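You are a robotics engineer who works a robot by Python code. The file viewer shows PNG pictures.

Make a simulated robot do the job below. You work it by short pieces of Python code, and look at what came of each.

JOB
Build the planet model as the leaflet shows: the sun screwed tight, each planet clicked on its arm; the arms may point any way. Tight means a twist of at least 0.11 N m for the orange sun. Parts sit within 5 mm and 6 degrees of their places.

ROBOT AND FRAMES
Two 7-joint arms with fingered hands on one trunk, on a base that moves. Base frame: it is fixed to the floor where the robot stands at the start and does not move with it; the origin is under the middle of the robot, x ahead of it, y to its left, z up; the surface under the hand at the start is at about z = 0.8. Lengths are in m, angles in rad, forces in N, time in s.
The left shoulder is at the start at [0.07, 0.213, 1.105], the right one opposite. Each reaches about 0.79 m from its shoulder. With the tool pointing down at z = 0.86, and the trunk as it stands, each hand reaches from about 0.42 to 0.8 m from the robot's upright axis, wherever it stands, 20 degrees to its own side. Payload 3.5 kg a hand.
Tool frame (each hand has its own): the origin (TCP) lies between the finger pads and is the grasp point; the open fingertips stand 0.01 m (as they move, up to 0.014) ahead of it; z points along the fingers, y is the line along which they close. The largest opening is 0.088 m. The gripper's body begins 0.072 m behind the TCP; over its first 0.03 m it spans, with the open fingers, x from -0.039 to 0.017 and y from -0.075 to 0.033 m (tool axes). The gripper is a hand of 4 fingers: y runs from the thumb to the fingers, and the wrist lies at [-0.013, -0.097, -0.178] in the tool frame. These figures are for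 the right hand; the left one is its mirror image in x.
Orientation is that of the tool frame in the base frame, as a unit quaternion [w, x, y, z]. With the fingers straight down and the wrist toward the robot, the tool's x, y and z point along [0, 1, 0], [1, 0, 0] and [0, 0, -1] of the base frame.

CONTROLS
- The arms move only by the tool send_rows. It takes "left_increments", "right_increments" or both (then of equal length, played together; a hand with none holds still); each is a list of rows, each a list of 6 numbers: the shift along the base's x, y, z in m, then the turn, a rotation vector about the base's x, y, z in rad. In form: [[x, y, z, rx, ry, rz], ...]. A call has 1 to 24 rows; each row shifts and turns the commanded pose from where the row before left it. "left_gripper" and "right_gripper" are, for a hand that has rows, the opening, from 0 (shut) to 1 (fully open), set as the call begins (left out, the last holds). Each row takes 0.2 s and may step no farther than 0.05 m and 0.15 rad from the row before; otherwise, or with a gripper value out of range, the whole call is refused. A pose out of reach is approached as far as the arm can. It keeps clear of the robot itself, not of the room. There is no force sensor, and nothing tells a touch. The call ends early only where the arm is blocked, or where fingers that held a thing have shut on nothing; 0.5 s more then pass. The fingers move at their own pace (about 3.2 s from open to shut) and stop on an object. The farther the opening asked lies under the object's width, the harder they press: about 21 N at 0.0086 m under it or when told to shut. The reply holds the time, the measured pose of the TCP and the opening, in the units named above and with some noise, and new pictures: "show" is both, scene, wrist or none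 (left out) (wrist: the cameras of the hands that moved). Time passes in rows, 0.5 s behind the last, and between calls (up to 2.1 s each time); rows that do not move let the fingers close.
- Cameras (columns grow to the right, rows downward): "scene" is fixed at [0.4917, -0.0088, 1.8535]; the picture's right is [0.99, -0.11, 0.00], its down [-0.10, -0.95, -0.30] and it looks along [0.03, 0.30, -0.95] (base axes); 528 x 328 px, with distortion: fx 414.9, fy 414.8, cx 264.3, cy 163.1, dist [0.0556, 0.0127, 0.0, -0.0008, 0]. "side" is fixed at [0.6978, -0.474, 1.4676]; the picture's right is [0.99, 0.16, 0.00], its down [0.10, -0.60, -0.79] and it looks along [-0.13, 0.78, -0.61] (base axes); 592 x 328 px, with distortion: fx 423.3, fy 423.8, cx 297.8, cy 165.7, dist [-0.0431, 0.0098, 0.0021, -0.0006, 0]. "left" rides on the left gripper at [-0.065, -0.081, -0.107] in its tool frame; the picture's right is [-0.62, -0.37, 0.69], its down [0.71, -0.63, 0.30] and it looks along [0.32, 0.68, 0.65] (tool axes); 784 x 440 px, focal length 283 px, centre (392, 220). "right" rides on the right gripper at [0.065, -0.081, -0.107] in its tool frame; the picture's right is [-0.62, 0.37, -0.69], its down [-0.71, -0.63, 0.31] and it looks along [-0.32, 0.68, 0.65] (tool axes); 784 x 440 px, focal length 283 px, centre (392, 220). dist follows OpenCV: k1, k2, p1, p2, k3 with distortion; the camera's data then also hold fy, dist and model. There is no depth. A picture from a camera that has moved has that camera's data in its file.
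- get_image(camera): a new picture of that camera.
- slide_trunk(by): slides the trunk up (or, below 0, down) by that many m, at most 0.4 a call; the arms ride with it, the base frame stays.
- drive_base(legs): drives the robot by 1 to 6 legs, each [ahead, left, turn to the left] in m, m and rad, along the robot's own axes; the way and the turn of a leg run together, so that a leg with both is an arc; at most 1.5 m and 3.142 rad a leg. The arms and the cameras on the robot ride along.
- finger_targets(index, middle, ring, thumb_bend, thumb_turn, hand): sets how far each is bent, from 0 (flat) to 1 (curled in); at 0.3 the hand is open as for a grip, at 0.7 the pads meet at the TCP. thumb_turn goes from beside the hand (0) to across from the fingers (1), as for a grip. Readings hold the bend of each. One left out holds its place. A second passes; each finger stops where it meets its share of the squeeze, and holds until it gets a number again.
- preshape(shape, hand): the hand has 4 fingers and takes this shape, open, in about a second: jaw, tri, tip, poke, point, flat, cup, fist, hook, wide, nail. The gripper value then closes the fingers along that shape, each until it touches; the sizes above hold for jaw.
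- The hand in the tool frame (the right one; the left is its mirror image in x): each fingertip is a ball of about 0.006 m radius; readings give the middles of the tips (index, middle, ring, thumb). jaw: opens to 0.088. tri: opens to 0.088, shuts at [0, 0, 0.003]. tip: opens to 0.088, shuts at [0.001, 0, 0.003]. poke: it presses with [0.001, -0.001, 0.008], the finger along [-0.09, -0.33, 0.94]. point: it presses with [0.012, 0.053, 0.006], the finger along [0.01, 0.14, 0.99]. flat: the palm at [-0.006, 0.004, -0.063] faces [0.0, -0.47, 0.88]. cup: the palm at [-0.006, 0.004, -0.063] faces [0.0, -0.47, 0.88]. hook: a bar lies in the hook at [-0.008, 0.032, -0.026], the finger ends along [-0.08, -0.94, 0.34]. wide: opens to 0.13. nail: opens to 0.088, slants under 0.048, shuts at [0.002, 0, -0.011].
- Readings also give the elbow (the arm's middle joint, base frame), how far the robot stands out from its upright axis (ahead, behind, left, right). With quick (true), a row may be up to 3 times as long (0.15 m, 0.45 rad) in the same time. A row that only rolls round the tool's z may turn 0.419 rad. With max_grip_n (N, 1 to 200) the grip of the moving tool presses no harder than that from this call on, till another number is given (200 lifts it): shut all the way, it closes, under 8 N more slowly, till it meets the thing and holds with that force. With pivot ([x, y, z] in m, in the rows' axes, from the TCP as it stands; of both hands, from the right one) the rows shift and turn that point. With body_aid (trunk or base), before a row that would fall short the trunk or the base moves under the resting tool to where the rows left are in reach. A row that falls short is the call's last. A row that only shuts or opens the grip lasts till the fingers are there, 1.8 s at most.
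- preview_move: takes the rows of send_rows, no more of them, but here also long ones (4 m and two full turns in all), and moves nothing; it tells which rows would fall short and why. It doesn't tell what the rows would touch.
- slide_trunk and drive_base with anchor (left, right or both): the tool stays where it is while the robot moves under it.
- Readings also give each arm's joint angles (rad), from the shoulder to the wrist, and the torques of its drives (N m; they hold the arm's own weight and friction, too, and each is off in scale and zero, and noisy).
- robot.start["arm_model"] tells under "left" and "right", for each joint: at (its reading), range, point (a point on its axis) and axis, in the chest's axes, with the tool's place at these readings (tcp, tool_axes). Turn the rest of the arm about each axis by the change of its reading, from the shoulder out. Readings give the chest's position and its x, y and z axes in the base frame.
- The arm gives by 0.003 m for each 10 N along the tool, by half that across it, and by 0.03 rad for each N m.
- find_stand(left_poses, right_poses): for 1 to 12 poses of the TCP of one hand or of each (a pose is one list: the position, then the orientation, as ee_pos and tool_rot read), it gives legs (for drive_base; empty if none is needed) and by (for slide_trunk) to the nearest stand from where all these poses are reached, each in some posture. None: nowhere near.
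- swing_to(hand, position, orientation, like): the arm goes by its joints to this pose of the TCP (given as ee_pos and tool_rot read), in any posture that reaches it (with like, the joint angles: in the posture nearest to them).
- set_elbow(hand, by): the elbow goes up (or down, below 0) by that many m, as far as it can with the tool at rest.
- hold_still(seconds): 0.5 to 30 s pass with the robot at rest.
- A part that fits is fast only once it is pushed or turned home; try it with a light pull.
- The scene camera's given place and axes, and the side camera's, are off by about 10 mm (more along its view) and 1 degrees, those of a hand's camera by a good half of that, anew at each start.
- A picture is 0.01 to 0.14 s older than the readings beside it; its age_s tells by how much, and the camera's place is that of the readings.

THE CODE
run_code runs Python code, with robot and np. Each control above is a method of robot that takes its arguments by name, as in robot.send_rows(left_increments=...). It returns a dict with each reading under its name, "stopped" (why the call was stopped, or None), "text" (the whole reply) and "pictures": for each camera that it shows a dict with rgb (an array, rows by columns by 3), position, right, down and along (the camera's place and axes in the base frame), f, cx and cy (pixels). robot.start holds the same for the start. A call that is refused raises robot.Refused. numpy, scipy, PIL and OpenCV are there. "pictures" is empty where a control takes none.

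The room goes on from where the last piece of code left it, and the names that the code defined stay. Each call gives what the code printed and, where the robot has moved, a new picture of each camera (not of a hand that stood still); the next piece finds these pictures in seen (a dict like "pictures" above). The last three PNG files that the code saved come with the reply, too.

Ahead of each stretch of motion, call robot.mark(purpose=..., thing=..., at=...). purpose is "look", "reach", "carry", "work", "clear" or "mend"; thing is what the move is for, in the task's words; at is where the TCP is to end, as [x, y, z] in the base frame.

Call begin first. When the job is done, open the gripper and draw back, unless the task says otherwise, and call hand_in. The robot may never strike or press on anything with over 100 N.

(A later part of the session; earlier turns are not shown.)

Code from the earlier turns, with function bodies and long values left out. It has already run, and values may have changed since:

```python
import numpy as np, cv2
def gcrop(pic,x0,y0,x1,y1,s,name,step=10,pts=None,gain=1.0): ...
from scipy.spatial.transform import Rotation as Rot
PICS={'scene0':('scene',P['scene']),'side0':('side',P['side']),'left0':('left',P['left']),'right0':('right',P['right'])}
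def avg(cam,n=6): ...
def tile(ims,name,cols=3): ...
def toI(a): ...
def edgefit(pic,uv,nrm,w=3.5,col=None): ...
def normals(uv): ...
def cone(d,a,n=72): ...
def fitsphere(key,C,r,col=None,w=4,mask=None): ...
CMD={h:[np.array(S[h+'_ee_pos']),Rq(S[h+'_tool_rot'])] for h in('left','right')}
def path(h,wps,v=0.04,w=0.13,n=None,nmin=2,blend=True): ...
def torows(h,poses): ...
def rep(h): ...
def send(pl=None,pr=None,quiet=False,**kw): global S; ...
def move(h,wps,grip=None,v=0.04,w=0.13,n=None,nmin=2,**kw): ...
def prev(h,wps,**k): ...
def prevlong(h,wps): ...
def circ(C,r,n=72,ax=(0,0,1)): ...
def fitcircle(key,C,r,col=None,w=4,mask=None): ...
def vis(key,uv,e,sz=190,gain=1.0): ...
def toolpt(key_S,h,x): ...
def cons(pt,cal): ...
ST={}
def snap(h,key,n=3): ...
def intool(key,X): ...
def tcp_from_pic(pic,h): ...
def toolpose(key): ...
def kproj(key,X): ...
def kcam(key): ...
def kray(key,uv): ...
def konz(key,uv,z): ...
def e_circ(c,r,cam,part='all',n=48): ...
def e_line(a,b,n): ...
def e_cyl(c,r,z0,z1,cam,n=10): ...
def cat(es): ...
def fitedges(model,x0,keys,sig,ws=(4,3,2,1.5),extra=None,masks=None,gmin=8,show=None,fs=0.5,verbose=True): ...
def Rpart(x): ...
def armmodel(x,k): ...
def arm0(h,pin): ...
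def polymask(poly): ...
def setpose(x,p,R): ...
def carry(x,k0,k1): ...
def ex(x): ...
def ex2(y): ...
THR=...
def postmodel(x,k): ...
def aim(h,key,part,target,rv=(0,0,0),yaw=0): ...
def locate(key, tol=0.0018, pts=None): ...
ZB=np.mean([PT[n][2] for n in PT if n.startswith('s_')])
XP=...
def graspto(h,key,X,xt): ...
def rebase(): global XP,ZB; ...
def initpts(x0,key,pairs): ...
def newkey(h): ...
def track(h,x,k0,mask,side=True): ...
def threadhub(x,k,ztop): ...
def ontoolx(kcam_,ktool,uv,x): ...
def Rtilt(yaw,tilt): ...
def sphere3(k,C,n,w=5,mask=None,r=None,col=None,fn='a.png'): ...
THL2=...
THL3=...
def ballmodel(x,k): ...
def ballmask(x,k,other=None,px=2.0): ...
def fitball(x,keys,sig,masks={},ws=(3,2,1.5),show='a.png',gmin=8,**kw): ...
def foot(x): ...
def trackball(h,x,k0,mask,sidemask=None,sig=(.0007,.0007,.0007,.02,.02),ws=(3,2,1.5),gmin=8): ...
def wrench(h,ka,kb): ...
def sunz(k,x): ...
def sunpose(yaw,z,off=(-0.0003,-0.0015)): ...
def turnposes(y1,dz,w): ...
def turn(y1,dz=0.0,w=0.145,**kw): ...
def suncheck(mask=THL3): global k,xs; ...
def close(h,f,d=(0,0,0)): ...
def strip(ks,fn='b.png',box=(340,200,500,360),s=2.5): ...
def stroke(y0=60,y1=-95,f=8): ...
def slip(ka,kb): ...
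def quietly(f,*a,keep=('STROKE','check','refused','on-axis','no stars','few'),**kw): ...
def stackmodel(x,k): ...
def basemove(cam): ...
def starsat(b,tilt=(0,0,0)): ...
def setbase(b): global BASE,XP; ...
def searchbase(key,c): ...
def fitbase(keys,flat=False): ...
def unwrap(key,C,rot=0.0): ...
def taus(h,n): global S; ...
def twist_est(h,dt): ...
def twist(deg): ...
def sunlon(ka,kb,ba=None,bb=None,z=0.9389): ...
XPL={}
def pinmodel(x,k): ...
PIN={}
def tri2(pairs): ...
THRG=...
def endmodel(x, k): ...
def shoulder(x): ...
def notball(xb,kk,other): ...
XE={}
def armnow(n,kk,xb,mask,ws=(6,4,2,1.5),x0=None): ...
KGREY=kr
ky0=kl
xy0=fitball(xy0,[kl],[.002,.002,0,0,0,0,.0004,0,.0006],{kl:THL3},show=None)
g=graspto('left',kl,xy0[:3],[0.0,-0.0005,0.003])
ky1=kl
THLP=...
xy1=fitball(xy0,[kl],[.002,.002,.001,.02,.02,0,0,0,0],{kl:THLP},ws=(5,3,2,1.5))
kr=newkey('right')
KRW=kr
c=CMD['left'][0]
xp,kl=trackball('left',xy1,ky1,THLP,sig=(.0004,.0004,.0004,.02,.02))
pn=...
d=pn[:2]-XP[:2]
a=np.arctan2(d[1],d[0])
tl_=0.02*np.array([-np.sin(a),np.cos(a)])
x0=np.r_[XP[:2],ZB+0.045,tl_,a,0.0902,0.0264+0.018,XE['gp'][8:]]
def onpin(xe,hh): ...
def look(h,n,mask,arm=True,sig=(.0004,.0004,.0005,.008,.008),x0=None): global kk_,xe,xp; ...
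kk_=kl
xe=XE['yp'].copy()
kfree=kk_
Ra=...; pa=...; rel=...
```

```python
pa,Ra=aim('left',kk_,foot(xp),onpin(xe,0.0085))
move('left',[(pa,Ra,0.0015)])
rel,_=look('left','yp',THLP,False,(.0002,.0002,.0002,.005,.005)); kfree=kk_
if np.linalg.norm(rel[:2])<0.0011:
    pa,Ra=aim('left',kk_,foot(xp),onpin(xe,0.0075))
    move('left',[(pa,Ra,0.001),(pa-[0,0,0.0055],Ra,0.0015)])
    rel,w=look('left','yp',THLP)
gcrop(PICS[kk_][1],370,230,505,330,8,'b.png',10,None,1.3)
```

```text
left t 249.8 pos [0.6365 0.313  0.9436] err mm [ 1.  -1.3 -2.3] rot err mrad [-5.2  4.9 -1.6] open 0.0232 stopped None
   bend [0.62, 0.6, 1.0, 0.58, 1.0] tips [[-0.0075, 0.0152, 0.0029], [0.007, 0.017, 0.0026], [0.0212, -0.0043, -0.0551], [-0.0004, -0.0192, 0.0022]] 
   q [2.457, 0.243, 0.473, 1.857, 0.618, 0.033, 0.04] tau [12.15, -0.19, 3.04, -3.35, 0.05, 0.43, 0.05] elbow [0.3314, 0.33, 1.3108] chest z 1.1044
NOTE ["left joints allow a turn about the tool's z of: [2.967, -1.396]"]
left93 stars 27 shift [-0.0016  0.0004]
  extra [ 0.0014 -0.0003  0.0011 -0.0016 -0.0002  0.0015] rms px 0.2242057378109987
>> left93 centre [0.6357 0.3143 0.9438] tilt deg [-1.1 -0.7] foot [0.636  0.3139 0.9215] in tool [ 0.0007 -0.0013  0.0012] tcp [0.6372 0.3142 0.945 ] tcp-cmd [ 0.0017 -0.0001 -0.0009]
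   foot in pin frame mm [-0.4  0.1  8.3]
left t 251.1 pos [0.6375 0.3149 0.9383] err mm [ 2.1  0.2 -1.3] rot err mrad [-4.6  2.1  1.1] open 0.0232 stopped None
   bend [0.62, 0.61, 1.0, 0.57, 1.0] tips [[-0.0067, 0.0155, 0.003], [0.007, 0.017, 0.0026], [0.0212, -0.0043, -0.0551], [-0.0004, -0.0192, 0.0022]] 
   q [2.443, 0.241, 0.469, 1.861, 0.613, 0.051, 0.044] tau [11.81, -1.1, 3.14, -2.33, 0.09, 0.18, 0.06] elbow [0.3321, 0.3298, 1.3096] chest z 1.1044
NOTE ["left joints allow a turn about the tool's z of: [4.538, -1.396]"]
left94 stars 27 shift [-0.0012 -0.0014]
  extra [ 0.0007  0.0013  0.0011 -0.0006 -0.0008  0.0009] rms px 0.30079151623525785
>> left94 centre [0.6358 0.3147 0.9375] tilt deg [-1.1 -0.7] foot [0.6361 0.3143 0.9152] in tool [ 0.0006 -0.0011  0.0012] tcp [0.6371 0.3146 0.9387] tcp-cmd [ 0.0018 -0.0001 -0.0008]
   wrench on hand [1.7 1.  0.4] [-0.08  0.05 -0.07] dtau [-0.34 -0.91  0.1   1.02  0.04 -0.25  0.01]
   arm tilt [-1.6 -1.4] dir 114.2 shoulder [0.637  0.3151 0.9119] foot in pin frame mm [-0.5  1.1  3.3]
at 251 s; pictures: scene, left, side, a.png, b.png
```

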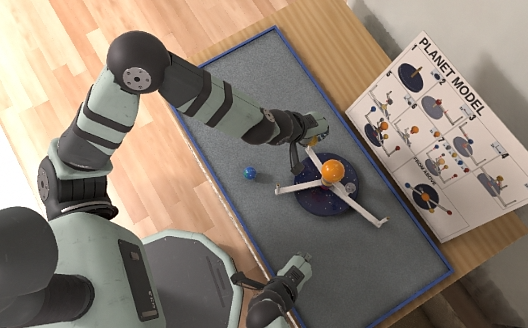

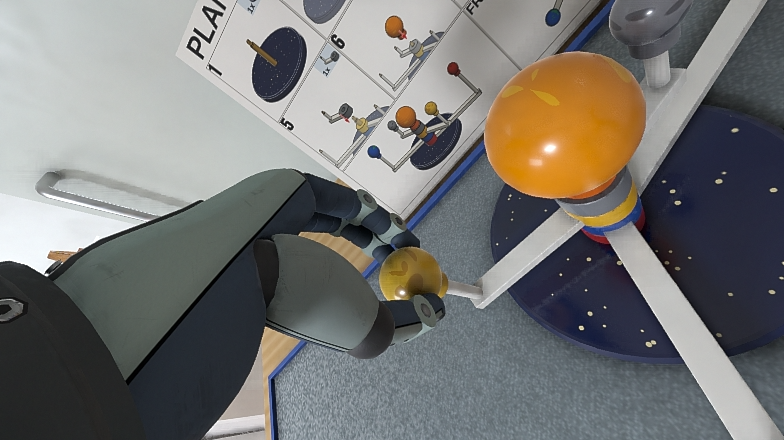

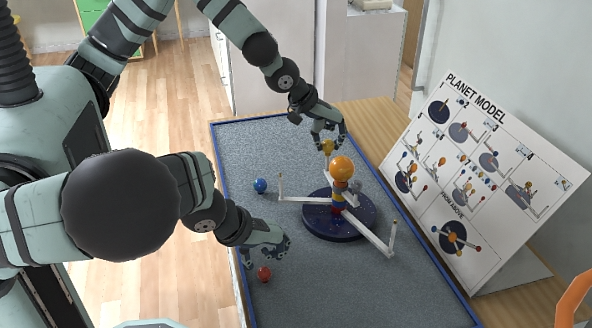

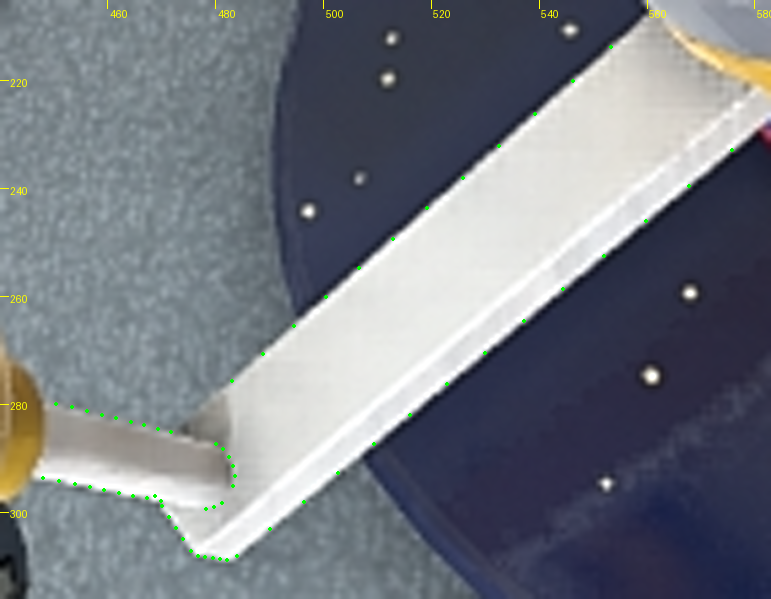

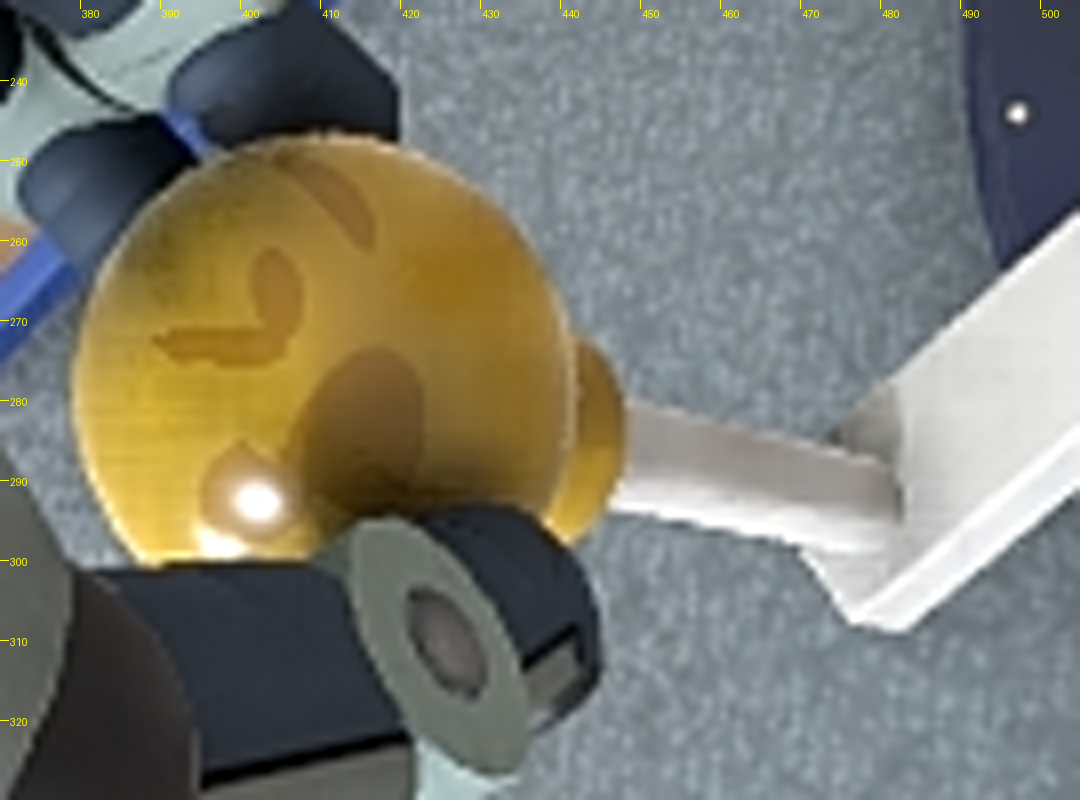

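```python
robot.mark(purpose="work",thing="yellow planet",at=[float(v) for v in CMD['left'][0]+[0,0,-0.007]])
ez=(toolpose(kfree)[0]-ST[kfree]['cmd']['left'][0])[2]
move('left',[(CMD['left'][0]+[0,0.0008,-0.0072],None,0.0015)])
rel,w=look('left','yp',THLP); kpress=kk_
gcrop(PICS[kk_][1],370,230,505,330,8,'b.png',10,None,1.3)
```

```text
left t 252.5 pos [0.6375 0.3151 0.9353] err mm [ 2.1 -0.4  2.9] rot err mrad [-5.1 -2.3 -1.6] open 0.0231 stopped None
   bend [0.62, 0.61, 1.0, 0.57, 1.0] tips [[-0.0071, 0.0153, 0.0028], [0.0068, 0.0166, 0.0032], [0.0212, -0.0043, -0.0551], [-0.0004, -0.0192, 0.0022]] 
   q [2.435, 0.243, 0.466, 1.857, 0.607, 0.059, 0.042] tau [8.2, -1.24, 2.1, -1.14, -0.26, -0.37, -0.01] elbow [0.3376, 0.3345, 1.307] chest z 1.1046
NOTE ["left joints allow a turn about the tool's z of: [4.538, -1.571]"]
left95 stars 26 shift [-0.0021 -0.0007]
  extra [ 0.0015  0.0007  0.001  -0.0009 -0.0011  0.0005] rms px 0.21296411174195953
>> left95 centre [0.6358 0.3156 0.9352] tilt deg [-1.4 -0.9] foot [0.6361 0.315  0.9129] in tool [ 0.0007 -0.0012  0.0007] tcp [0.6371 0.3154 0.936 ] tcp-cmd [ 0.0017 -0.      0.0036]
   wrench on hand [-1.   0.8  8.9] [ 0.   -0.    0.04] dtau [-3.95 -1.05 -0.94  2.21 -0.31 -0.8  -0.06]
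   arm tilt [-2.5 -1.3] dir 114.5 shoulder [0.6366 0.3154 0.9107] foot in pin frame mm [-0.3  0.6  2.2]
at 252 s; pictures: scene, side, a.png, b.png
```

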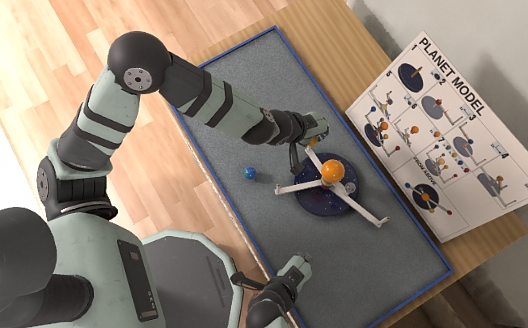

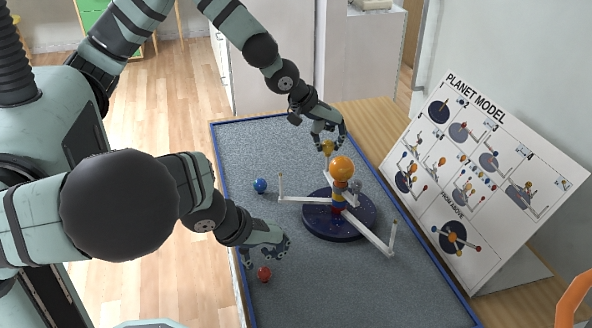

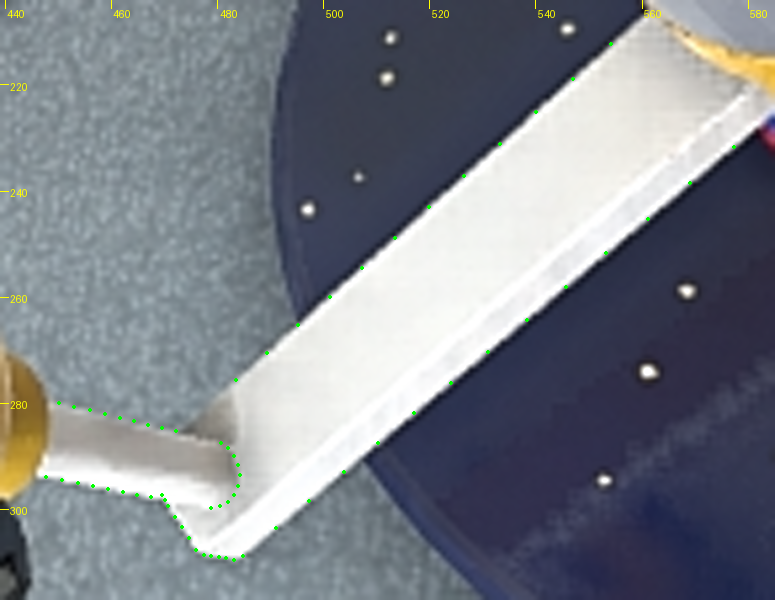

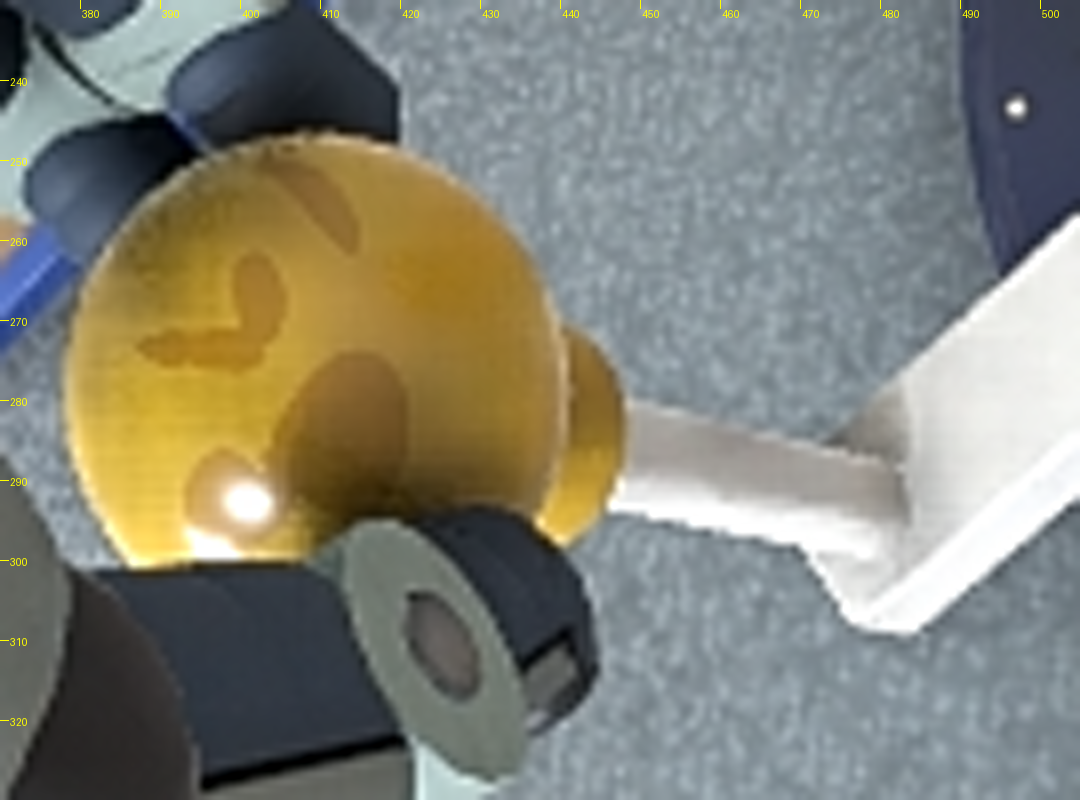

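```python
move('left',[(CMD['left'][0]+[0,0,-0.0018],None,0.001)])
rel,w=look('left','yp',THLP); kpress=kk_
def armswing(h,xe,up_deg,dz):
    a=xe[5]; ax=np.array([np.sin(a),-np.cos(a),0]); Rc=Rot.from_rotvec(ax*np.radians(up_deg)).as_matrix(); p,_=toolpose(kk_)
    return CMD[h][0]+(Rc-np.eye(3))@(p-xe[:3])+[0,0,dz],Rc@CMD[h][1]
def sag(xe): return -np.degrees(np.arcsin(Rpart(xe)[2,0]))
load=(toolpose(kk_)[0]-CMD['left'][0])[2]-ez; print('sag',sag(xe),'load',load)
up=sag(xe)+1.5
move('left',[(CMD['left'][0]+[0,0,load],None,0.003),armswing('left',xe,up,load+0.0012)+(0.0025,)])
x0=xe.copy(); x0[3:5]+=np.radians(up)*np.array([np.sin(xe[5]),-np.cos(xe[5])])
rel,w=look('left','yp',THLP,x0=x0); print('sag',sag(xe))
strip([kpress,kk_],box=(370,230,505,330),s=5)
```

```text
left t 253.4 pos [0.637  0.3163 0.9356] err mm [1.6 0.8 5. ] rot err mrad [-3.4 -3.4  1.1] open 0.0231 stopped None
   bend [0.62, 0.61, 1.0, 0.58, 1.0] tips [[-0.0071, 0.0153, 0.0028], [0.0068, 0.0166, 0.0032], [0.0212, -0.0043, -0.0551], [-0.0004, -0.0192, 0.0022]] 
   q [2.424, 0.251, 0.48, 1.854, 0.623, 0.068, 0.037] tau [7.01, -1.14, 2.65, -0.39, -0.24, -0.51, -0.04] elbow [0.3425, 0.334, 1.3084] chest z 1.1054
NOTE ["left joints allow a turn about the tool's z of: [4.538, -1.571]"]
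left96 stars 26 shift [-0.0004  0.0005]
  extra [ 0.0002 -0.0003  0.0008 -0.0016 -0.0003  0.0018] rms px 0.26678355897480555
>> left96 centre [0.6357 0.3158 0.9347] tilt deg [-1.8 -1.1] foot [0.6361 0.3152 0.9125] in tool [ 0.0008 -0.0012  0.0003] tcp [0.6371 0.3156 0.9351] tcp-cmd [0.0018 0.0002 0.0045]
   wrench on hand [-0.3  1.8  9.9] [-0.1   0.04  0.02] dtau [-5.14 -0.95 -0.39  2.96 -0.29 -0.94 -0.09]
   arm tilt [-2.6 -1.5] dir 114.4 shoulder [0.6366 0.3155 0.9103] foot in pin frame mm [-0.3  0.6  2.1]
sag 3.001441552426637 load 0.005488359840424062
left t 255.1 pos [0.6405 0.3108 0.9418] err mm [ 3.   0.1 -2.5] rot err mrad [-4.6 -0.1  0.8] open 0.0226 stopped None
   bend [0.62, 0.6, 1.0, 0.59, 1.0] tips [[-0.0071, 0.0153, 0.0028], [0.0068, 0.0166, 0.0032], [0.0212, -0.0043, -0.0551], [-0.0004, -0.0192, 0.0022]] 
   q [2.438, 0.176, 0.494, 1.829, 0.682, 0.017, 0.045] tau [12.32, -0.78, 3.67, -3.02, -0.43, 0.28, 0.01] elbow [0.3422, 0.3124, 1.3108] chest z 1.1057
NOTE ["left joints allow a turn about the tool's z of: [2.793, -1.222]"]
left97 stars 21 shift [-0.0009 -0.0003]
  extra [ 0.0007  0.0003  0.0006 -0.0011 -0.0007  0.0021] rms px 0.27486599335644646
>> left97 centre [0.6375 0.3108 0.9423] tilt deg [2.1 0.9] foot [0.6372 0.3116 0.92  ] in tool [ 0.0007 -0.0015  0.0009] tcp [0.6392 0.3108 0.9431] tcp-cmd [ 0.0016  0.0001 -0.0011]
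   wrench on hand [ 0.3  1.6 -0.1] [ 0.01 -0.    0.1 ] dtau [ 0.17 -0.59  0.63  0.33 -0.48 -0.15 -0.04]
   arm tilt [1.6 0. ] dir 114.3 shoulder [0.6378 0.3125 0.9174] foot in pin frame mm [-0.5  0.8  2.6]
sag -1.4471811924028903
at 255 s; pictures: scene, left, side, a.png, b.png
```

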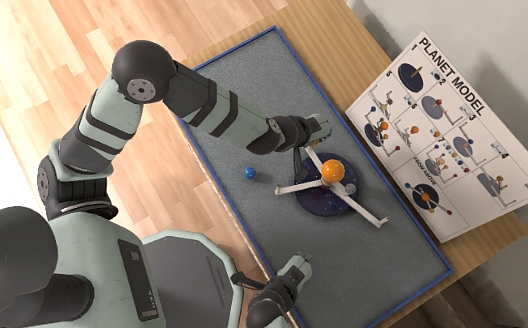

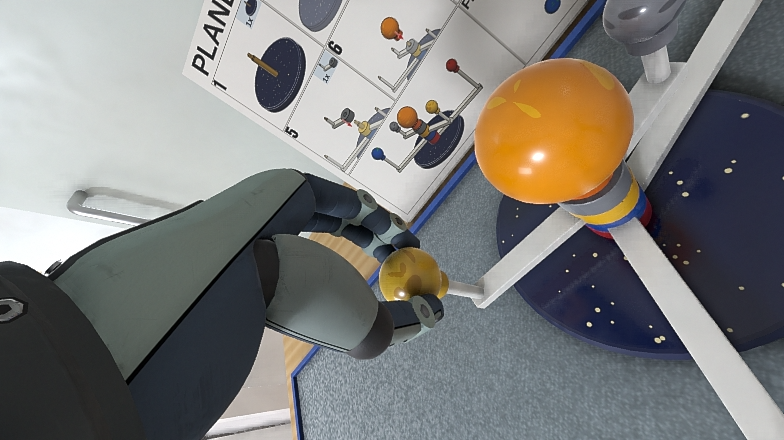

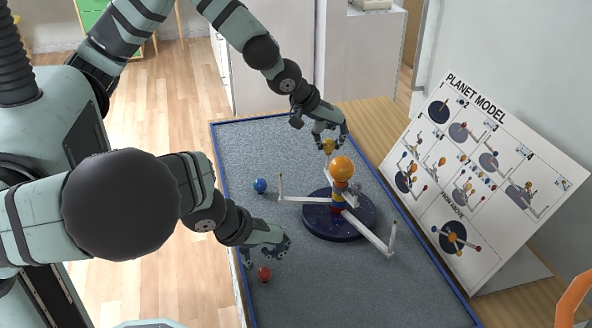

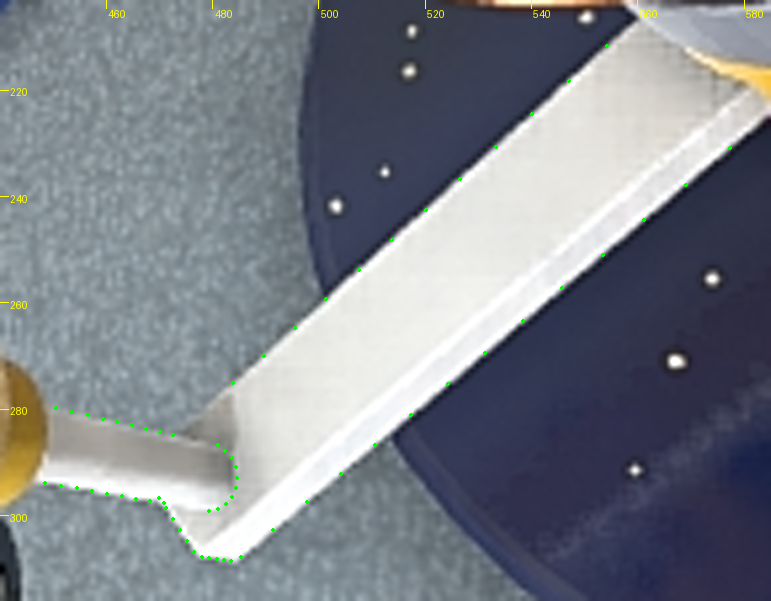

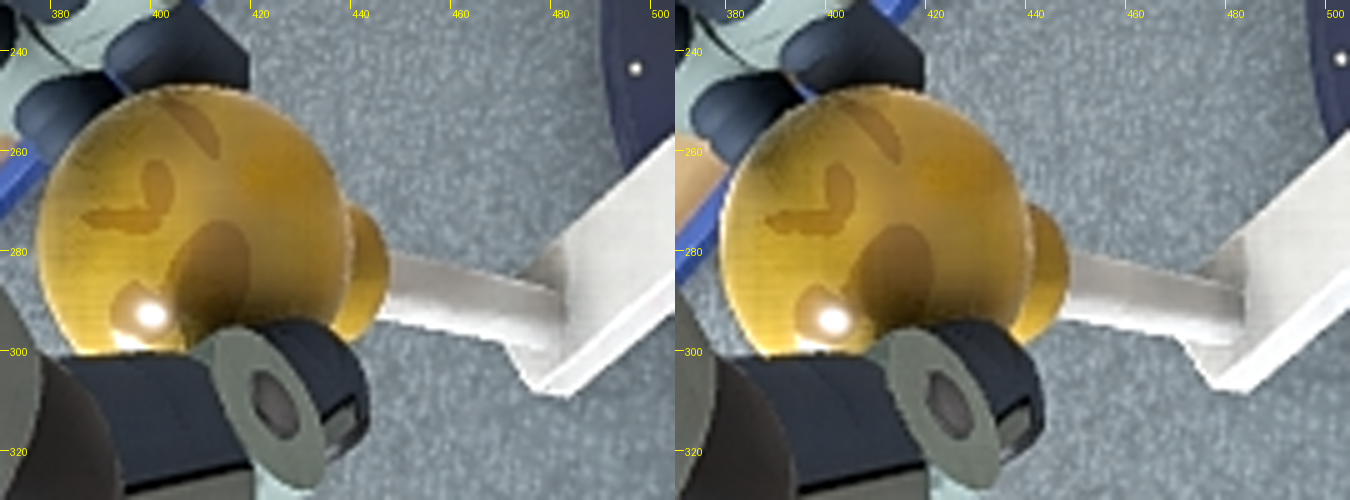

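```python
kp0=kk_
move('left',[armswing('left',xe,0.5,0.0017)+(0.0012,)])
rel,w=look('left','yp',THLP); print('sag',sag(xe))
strip([kp0,kk_],box=(370,230,505,330),s=5)
```

```text
left t 256.0 pos [0.6391 0.3096 0.9438] err mm [ 1.3 -0.5 -2.9] rot err mrad [-4.3 -1.6 -4.7] open 0.0222 stopped None
   bend [0.62, 0.6, 1.0, 0.59, 1.0] tips [[-0.0071, 0.0153, 0.0028], [0.0068, 0.0166, 0.0032], [0.0212, -0.0043, -0.0551], [-0.0004, -0.0192, 0.0022]] 
   q [2.442, 0.169, 0.494, 1.831, 0.688, 0.017, 0.049] tau [13.8, -0.62, 3.95, -3.35, -0.06, 0.45, 0.11] elbow [0.3411, 0.3085, 1.3127] chest z 1.1057
NOTE ["left joints allow a turn about the tool's z of: [2.793, -1.222]"]
left98 stars 21 shift [-0.0004  0.0002]
  extra [ 0.0003 -0.0001  0.0002 -0.0013 -0.0004  0.0021] rms px 0.31834538923268957
>> left98 centre [0.6374 0.3104 0.9427] tilt deg [2.4 0.8] foot [0.6371 0.3113 0.9205] in tool [ 0.0006 -0.0015  0.0011] tcp [0.6391 0.3104 0.9438] tcp-cmd [ 0.0012  0.0003 -0.0029]
   wrench on hand [ 2.   1.7 -3.8] [-0.03  0.04 -0.06] dtau [ 1.65 -0.43  0.91  0.   -0.11  0.02  0.06]
   arm tilt [1.8 0.1] dir 114.5 shoulder [0.6376 0.3122 0.9178] foot in pin frame mm [-0.5  0.8  2.8]
sag -1.660148596923195
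at 256 s; pictures: scene, side, a.png, b.png
```

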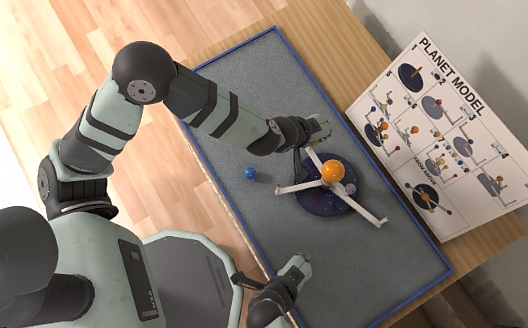

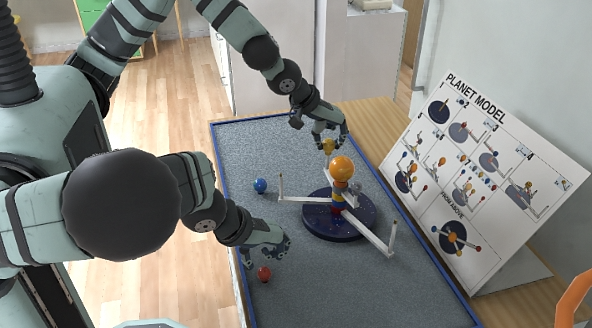

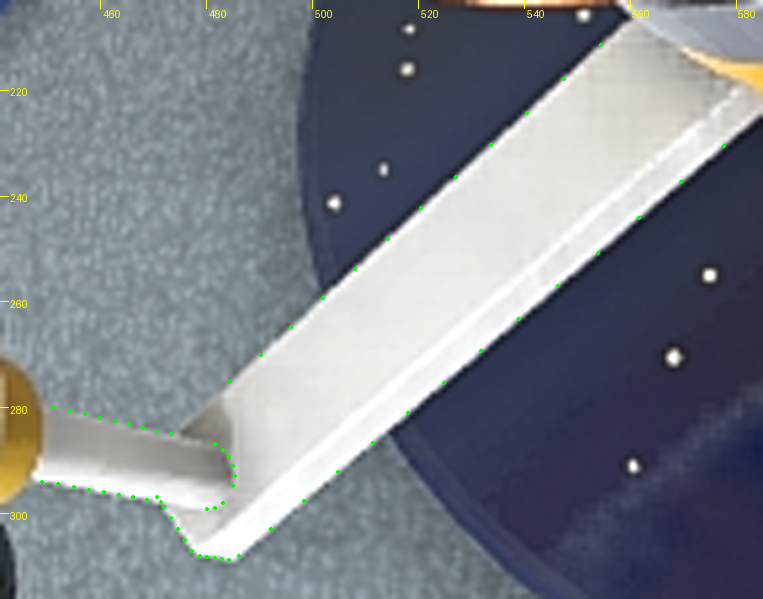

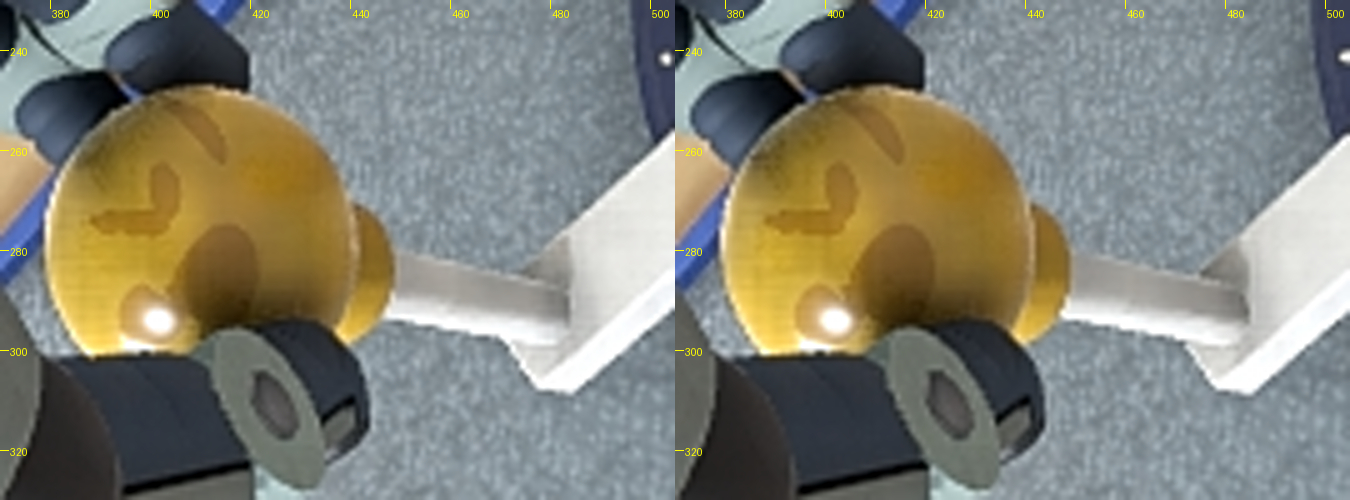

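```python
pa,Ra=armswing('left',xe,-3.0,-0.002); bp=XPL['bp'][:3]
robot.mark(purpose="clear",thing="yellow planet",at=[float(pa[0]),float(pa[1]),0.98])
move('left',[(pa,Ra)],n=3,quiet=True)
move('left',[(pa,None)],grip=0.55,n=1)
KYEL=newkey('left'); locate(KYEL); XYP=xp.copy()
robot.mark(purpose="reach",thing="blue planet",at=[float(v) for v in bp+[0,0,0.003]])
move('left',[(pa+[0,0,0.038],None,0.018),(pa+[-0.04,-0.004,0.045],18),(bp+[0.02,0.008,0.095],-2),(bp+[-0.001,0,0.042],-5,0.025)])
kl=newkey('left'); locate(kl)
xb0=fitball(XPL['bp'],[kl],[.002,.002,0,0,0,0,.0005,0,0],{kl:THL2},ws=(5,3,2,1.5)); print(intool(kl,xb0[:3]))
```

```text
NOTE ["left joints allow a turn about the tool's z of: [2.967, -1.396]"]
left t 258.6 pos [0.6371 0.3149 0.9375] err mm [ 0.8  1.5 -2.6] rot err mrad [-1.8  1.2 -1.3] open 0.0471 stopped None
   bend [0.48, 0.48, 0.95, 0.5, 1.0] tips [[-0.0073, 0.0291, 0.003], [0.0072, 0.0297, 0.003], [0.0212, -0.0062, -0.0463], [-0.0007, -0.0309, 0.0025]] 
   q [2.435, 0.218, 0.483, 1.85, 0.649, 0.047, 0.042] tau [12.47, -0.25, 2.86, -3.08, 0.12, 0.43, 0.05] elbow [0.3387, 0.3262, 1.3096] chest z 1.1057
NOTE ["left joints allow a turn about the tool's z of: [2.967, -1.396]"]
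left99 stars 26 shift [-0.0002 -0.0009]
  extra [ 0.0003  0.0008  0.0005 -0.0001  0.0006  0.0017] rms px 0.3235877301591944
left t 261.8 pos [0.4807 0.2774 0.8718] err mm [-1.2 -1.3 -2.5] rot err mrad [-2.8  0.1 -0.5] open 0.0477 stopped None
   bend [0.48, 0.48, 0.95, 0.5, 1.0] tips [[-0.0073, 0.0291, 0.003], [0.0072, 0.0297, 0.003], [0.0212, -0.0062, -0.0463], [-0.0007, -0.0309, 0.0025]] 
   q [2.506, 0.639, 0.328, 2.457, 0.361, 0.461, -0.592] tau [8.41, -4.13, 3.83, -0.53, -0.53, 0.39, 0.0] elbow [0.2668, 0.4294, 1.2825] chest z 1.1058
NOTE ["left joints allow a turn about the tool's z of: [2.967, -4.014]"]
left100 stars 16 shift [-0.003  -0.0012]
  extra [ 0.0015  0.0007  0.001  -0.0003 -0.0001  0.0016] rms px 0.13921585383251017
fit [0.4828 0.2785 0.8323 0.     0.     0.     0.0168 0.0236 0.0077] 
 sd [0.0001 0.0001 0.     0.     0.     0.     0.0001 0.     0.    ] {'left100': (62, 0.3)}
[0.0014 0.0003 0.0403]
at 262 s; pictures: scene, left, side, a.png
```

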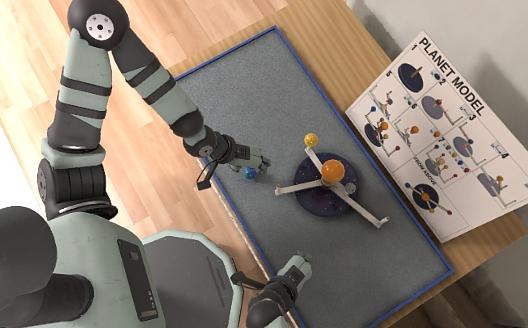

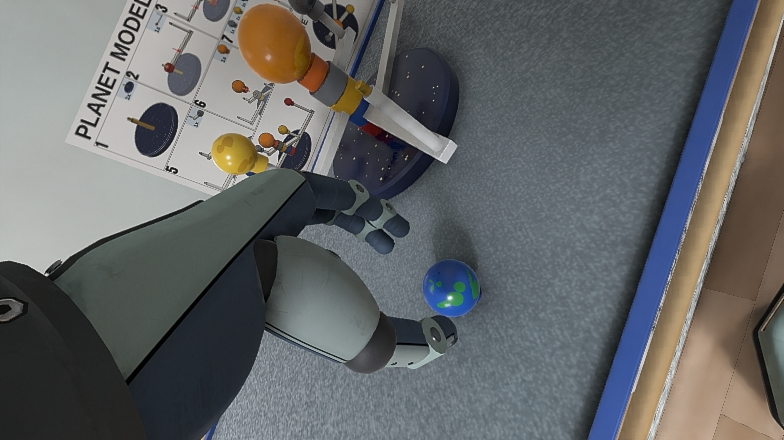

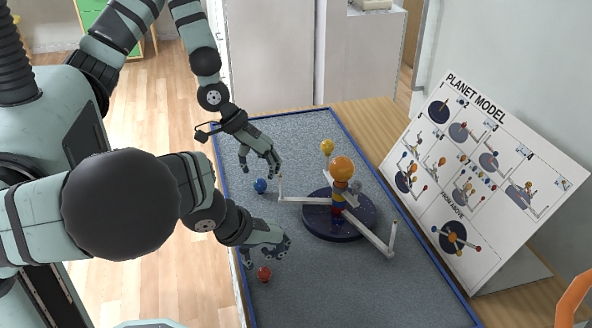

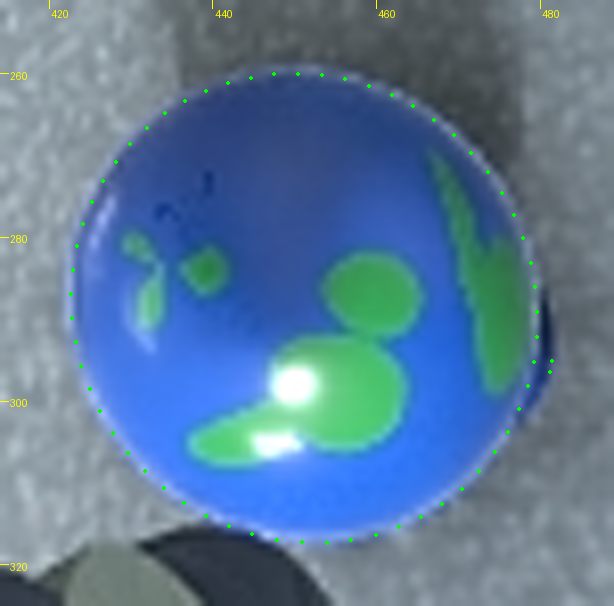

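```python
import inspect
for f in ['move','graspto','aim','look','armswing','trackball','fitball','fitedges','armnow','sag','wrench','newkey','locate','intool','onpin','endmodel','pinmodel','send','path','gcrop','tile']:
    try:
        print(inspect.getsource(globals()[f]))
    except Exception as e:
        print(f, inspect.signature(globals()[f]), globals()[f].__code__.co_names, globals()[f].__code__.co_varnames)
print(CMD)
print(THL2,THL3,THLP,THR,THRG)
print(XPL, xb0)
print(PIN); print(XE)
from PIL import Image
a=avg('scene',6); b=avg('side',6)
print(type(a), a.keys() if isinstance(a,dict) else None)
```

```text
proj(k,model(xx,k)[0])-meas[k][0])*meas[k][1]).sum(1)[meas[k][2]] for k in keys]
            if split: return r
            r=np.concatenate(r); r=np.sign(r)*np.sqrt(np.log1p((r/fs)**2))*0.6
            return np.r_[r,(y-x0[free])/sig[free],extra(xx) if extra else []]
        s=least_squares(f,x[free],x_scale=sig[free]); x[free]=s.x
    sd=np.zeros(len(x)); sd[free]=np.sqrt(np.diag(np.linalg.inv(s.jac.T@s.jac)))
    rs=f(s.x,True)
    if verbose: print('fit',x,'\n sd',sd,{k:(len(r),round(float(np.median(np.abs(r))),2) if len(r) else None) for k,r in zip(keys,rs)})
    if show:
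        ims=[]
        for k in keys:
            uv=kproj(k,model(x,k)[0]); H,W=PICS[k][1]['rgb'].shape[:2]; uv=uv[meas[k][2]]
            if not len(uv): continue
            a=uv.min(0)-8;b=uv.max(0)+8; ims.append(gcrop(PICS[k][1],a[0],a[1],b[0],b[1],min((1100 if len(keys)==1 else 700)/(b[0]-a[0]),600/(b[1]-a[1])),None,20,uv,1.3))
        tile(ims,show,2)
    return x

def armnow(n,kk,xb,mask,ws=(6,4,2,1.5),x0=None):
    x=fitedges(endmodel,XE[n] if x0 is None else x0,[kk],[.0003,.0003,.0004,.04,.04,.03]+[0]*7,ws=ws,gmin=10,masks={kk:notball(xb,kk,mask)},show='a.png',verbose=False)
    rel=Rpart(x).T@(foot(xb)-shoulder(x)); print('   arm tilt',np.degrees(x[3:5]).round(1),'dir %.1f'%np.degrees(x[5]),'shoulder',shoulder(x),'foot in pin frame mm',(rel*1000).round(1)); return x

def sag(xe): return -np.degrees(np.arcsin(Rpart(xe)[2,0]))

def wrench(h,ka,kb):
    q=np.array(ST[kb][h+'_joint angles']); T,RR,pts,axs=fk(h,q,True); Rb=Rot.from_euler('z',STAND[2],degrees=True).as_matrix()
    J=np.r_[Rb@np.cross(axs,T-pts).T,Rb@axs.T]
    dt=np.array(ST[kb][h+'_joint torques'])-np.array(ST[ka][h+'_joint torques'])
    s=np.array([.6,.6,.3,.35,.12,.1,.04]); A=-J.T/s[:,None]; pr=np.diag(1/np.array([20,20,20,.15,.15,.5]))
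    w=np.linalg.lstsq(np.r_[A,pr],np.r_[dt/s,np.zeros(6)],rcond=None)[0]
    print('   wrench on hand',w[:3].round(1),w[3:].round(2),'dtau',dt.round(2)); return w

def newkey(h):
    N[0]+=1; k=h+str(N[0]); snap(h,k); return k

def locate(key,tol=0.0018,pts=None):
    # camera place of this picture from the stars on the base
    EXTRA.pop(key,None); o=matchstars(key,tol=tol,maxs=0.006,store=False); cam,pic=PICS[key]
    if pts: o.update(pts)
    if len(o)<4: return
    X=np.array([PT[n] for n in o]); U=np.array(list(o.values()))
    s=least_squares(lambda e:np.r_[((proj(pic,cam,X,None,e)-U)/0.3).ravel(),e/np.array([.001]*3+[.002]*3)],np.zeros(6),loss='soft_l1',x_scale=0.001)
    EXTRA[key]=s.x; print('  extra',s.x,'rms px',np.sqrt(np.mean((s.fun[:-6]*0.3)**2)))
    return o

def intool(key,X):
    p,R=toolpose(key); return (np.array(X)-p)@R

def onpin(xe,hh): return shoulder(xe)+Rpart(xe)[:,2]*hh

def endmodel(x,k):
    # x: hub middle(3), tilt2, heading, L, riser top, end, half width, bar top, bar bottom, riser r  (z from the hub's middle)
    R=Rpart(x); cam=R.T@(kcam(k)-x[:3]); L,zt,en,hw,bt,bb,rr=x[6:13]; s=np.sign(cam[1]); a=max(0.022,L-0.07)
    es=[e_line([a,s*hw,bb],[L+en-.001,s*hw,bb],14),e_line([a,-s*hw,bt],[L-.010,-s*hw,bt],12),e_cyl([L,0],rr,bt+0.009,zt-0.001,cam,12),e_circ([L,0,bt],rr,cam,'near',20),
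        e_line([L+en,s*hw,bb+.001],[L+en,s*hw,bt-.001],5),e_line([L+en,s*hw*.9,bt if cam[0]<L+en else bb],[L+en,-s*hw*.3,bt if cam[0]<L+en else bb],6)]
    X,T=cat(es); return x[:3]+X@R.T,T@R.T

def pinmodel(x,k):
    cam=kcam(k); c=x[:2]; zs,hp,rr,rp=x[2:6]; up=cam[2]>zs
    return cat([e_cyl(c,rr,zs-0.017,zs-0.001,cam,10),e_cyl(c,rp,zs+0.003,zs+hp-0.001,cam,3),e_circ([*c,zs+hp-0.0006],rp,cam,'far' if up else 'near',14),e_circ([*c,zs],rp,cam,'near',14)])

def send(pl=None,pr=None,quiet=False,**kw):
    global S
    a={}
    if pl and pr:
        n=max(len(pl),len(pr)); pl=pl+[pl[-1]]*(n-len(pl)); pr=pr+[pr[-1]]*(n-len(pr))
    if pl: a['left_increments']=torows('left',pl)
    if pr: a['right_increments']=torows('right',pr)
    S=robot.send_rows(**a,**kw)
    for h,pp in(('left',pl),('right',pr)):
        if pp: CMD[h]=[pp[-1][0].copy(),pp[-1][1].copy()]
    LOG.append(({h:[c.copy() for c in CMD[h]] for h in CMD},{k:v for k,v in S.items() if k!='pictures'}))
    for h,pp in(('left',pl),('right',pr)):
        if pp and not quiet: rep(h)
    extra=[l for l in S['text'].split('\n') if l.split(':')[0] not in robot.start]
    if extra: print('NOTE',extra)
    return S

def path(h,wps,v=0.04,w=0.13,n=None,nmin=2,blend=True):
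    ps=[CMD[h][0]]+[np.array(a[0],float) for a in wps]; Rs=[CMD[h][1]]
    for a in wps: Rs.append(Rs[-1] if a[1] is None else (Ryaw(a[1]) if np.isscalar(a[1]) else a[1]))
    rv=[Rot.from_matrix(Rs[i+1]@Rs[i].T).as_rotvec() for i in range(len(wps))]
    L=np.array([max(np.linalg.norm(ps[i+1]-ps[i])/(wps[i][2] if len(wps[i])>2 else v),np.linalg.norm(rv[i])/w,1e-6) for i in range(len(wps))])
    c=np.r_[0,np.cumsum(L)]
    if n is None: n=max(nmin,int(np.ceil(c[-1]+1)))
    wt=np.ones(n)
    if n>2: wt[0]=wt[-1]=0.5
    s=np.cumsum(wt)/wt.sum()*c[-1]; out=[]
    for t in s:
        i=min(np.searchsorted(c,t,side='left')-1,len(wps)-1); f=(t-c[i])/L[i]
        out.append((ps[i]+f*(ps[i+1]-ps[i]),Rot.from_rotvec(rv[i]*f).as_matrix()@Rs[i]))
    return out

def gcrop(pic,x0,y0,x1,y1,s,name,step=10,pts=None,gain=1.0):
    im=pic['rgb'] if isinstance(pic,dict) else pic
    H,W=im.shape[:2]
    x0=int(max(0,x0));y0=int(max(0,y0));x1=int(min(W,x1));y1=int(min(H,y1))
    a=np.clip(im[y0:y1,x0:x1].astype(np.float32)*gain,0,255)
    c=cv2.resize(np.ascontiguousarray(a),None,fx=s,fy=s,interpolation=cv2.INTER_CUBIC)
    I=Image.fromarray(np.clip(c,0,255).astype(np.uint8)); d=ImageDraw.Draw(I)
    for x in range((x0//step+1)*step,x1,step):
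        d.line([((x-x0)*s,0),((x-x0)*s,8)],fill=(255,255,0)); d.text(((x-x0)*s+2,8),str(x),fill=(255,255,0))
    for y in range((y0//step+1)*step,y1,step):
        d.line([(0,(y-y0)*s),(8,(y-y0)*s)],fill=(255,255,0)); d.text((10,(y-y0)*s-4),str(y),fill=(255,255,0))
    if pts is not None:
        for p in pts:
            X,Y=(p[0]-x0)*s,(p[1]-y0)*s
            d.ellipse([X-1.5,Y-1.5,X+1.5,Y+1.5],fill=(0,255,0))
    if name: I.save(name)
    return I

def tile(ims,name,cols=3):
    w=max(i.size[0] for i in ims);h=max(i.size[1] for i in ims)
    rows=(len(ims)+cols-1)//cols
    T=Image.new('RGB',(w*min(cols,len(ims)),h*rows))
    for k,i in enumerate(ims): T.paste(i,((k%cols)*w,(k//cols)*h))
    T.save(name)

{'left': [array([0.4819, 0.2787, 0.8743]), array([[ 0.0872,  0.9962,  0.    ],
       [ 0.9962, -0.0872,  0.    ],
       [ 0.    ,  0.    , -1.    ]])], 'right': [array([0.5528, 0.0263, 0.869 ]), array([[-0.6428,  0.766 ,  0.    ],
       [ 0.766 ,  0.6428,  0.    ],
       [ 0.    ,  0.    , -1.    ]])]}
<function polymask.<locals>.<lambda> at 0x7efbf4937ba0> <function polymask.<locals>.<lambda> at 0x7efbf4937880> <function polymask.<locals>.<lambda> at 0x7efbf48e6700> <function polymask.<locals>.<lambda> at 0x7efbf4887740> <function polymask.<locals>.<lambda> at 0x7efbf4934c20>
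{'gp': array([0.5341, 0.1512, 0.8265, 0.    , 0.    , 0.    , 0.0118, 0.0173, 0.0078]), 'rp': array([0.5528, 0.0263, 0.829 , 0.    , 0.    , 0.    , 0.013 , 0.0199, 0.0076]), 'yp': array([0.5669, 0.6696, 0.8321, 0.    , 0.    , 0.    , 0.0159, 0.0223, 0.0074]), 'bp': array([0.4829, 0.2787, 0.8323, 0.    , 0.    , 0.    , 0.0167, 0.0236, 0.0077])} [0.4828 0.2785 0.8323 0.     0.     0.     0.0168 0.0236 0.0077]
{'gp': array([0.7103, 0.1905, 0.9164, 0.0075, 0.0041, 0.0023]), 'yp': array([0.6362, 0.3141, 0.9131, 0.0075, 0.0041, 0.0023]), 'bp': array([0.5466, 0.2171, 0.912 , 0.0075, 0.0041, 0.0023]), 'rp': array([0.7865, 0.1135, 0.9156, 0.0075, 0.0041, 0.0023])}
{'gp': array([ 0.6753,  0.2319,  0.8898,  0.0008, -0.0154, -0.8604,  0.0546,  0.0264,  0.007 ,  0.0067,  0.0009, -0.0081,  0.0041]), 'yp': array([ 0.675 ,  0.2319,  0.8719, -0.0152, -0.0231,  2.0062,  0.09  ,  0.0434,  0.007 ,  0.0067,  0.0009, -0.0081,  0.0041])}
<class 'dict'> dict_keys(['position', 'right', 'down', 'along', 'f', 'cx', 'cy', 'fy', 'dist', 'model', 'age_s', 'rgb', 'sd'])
at 262 s; pictures: none, as the robot has not moved
```

```python
tile([gcrop(a,0,0,528,328,2,None,50),gcrop(b,0,0,592,328,2,None,50)],'s.png',1)
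tile([gcrop(PICS[kl][1],0,0,784,440,1.4,None,50),gcrop(PICS[KRW][1],0,0,784,440,1.4,None,50)],'w.png',1)
```

```text
at 262 s; pictures: s.png, w.png
```

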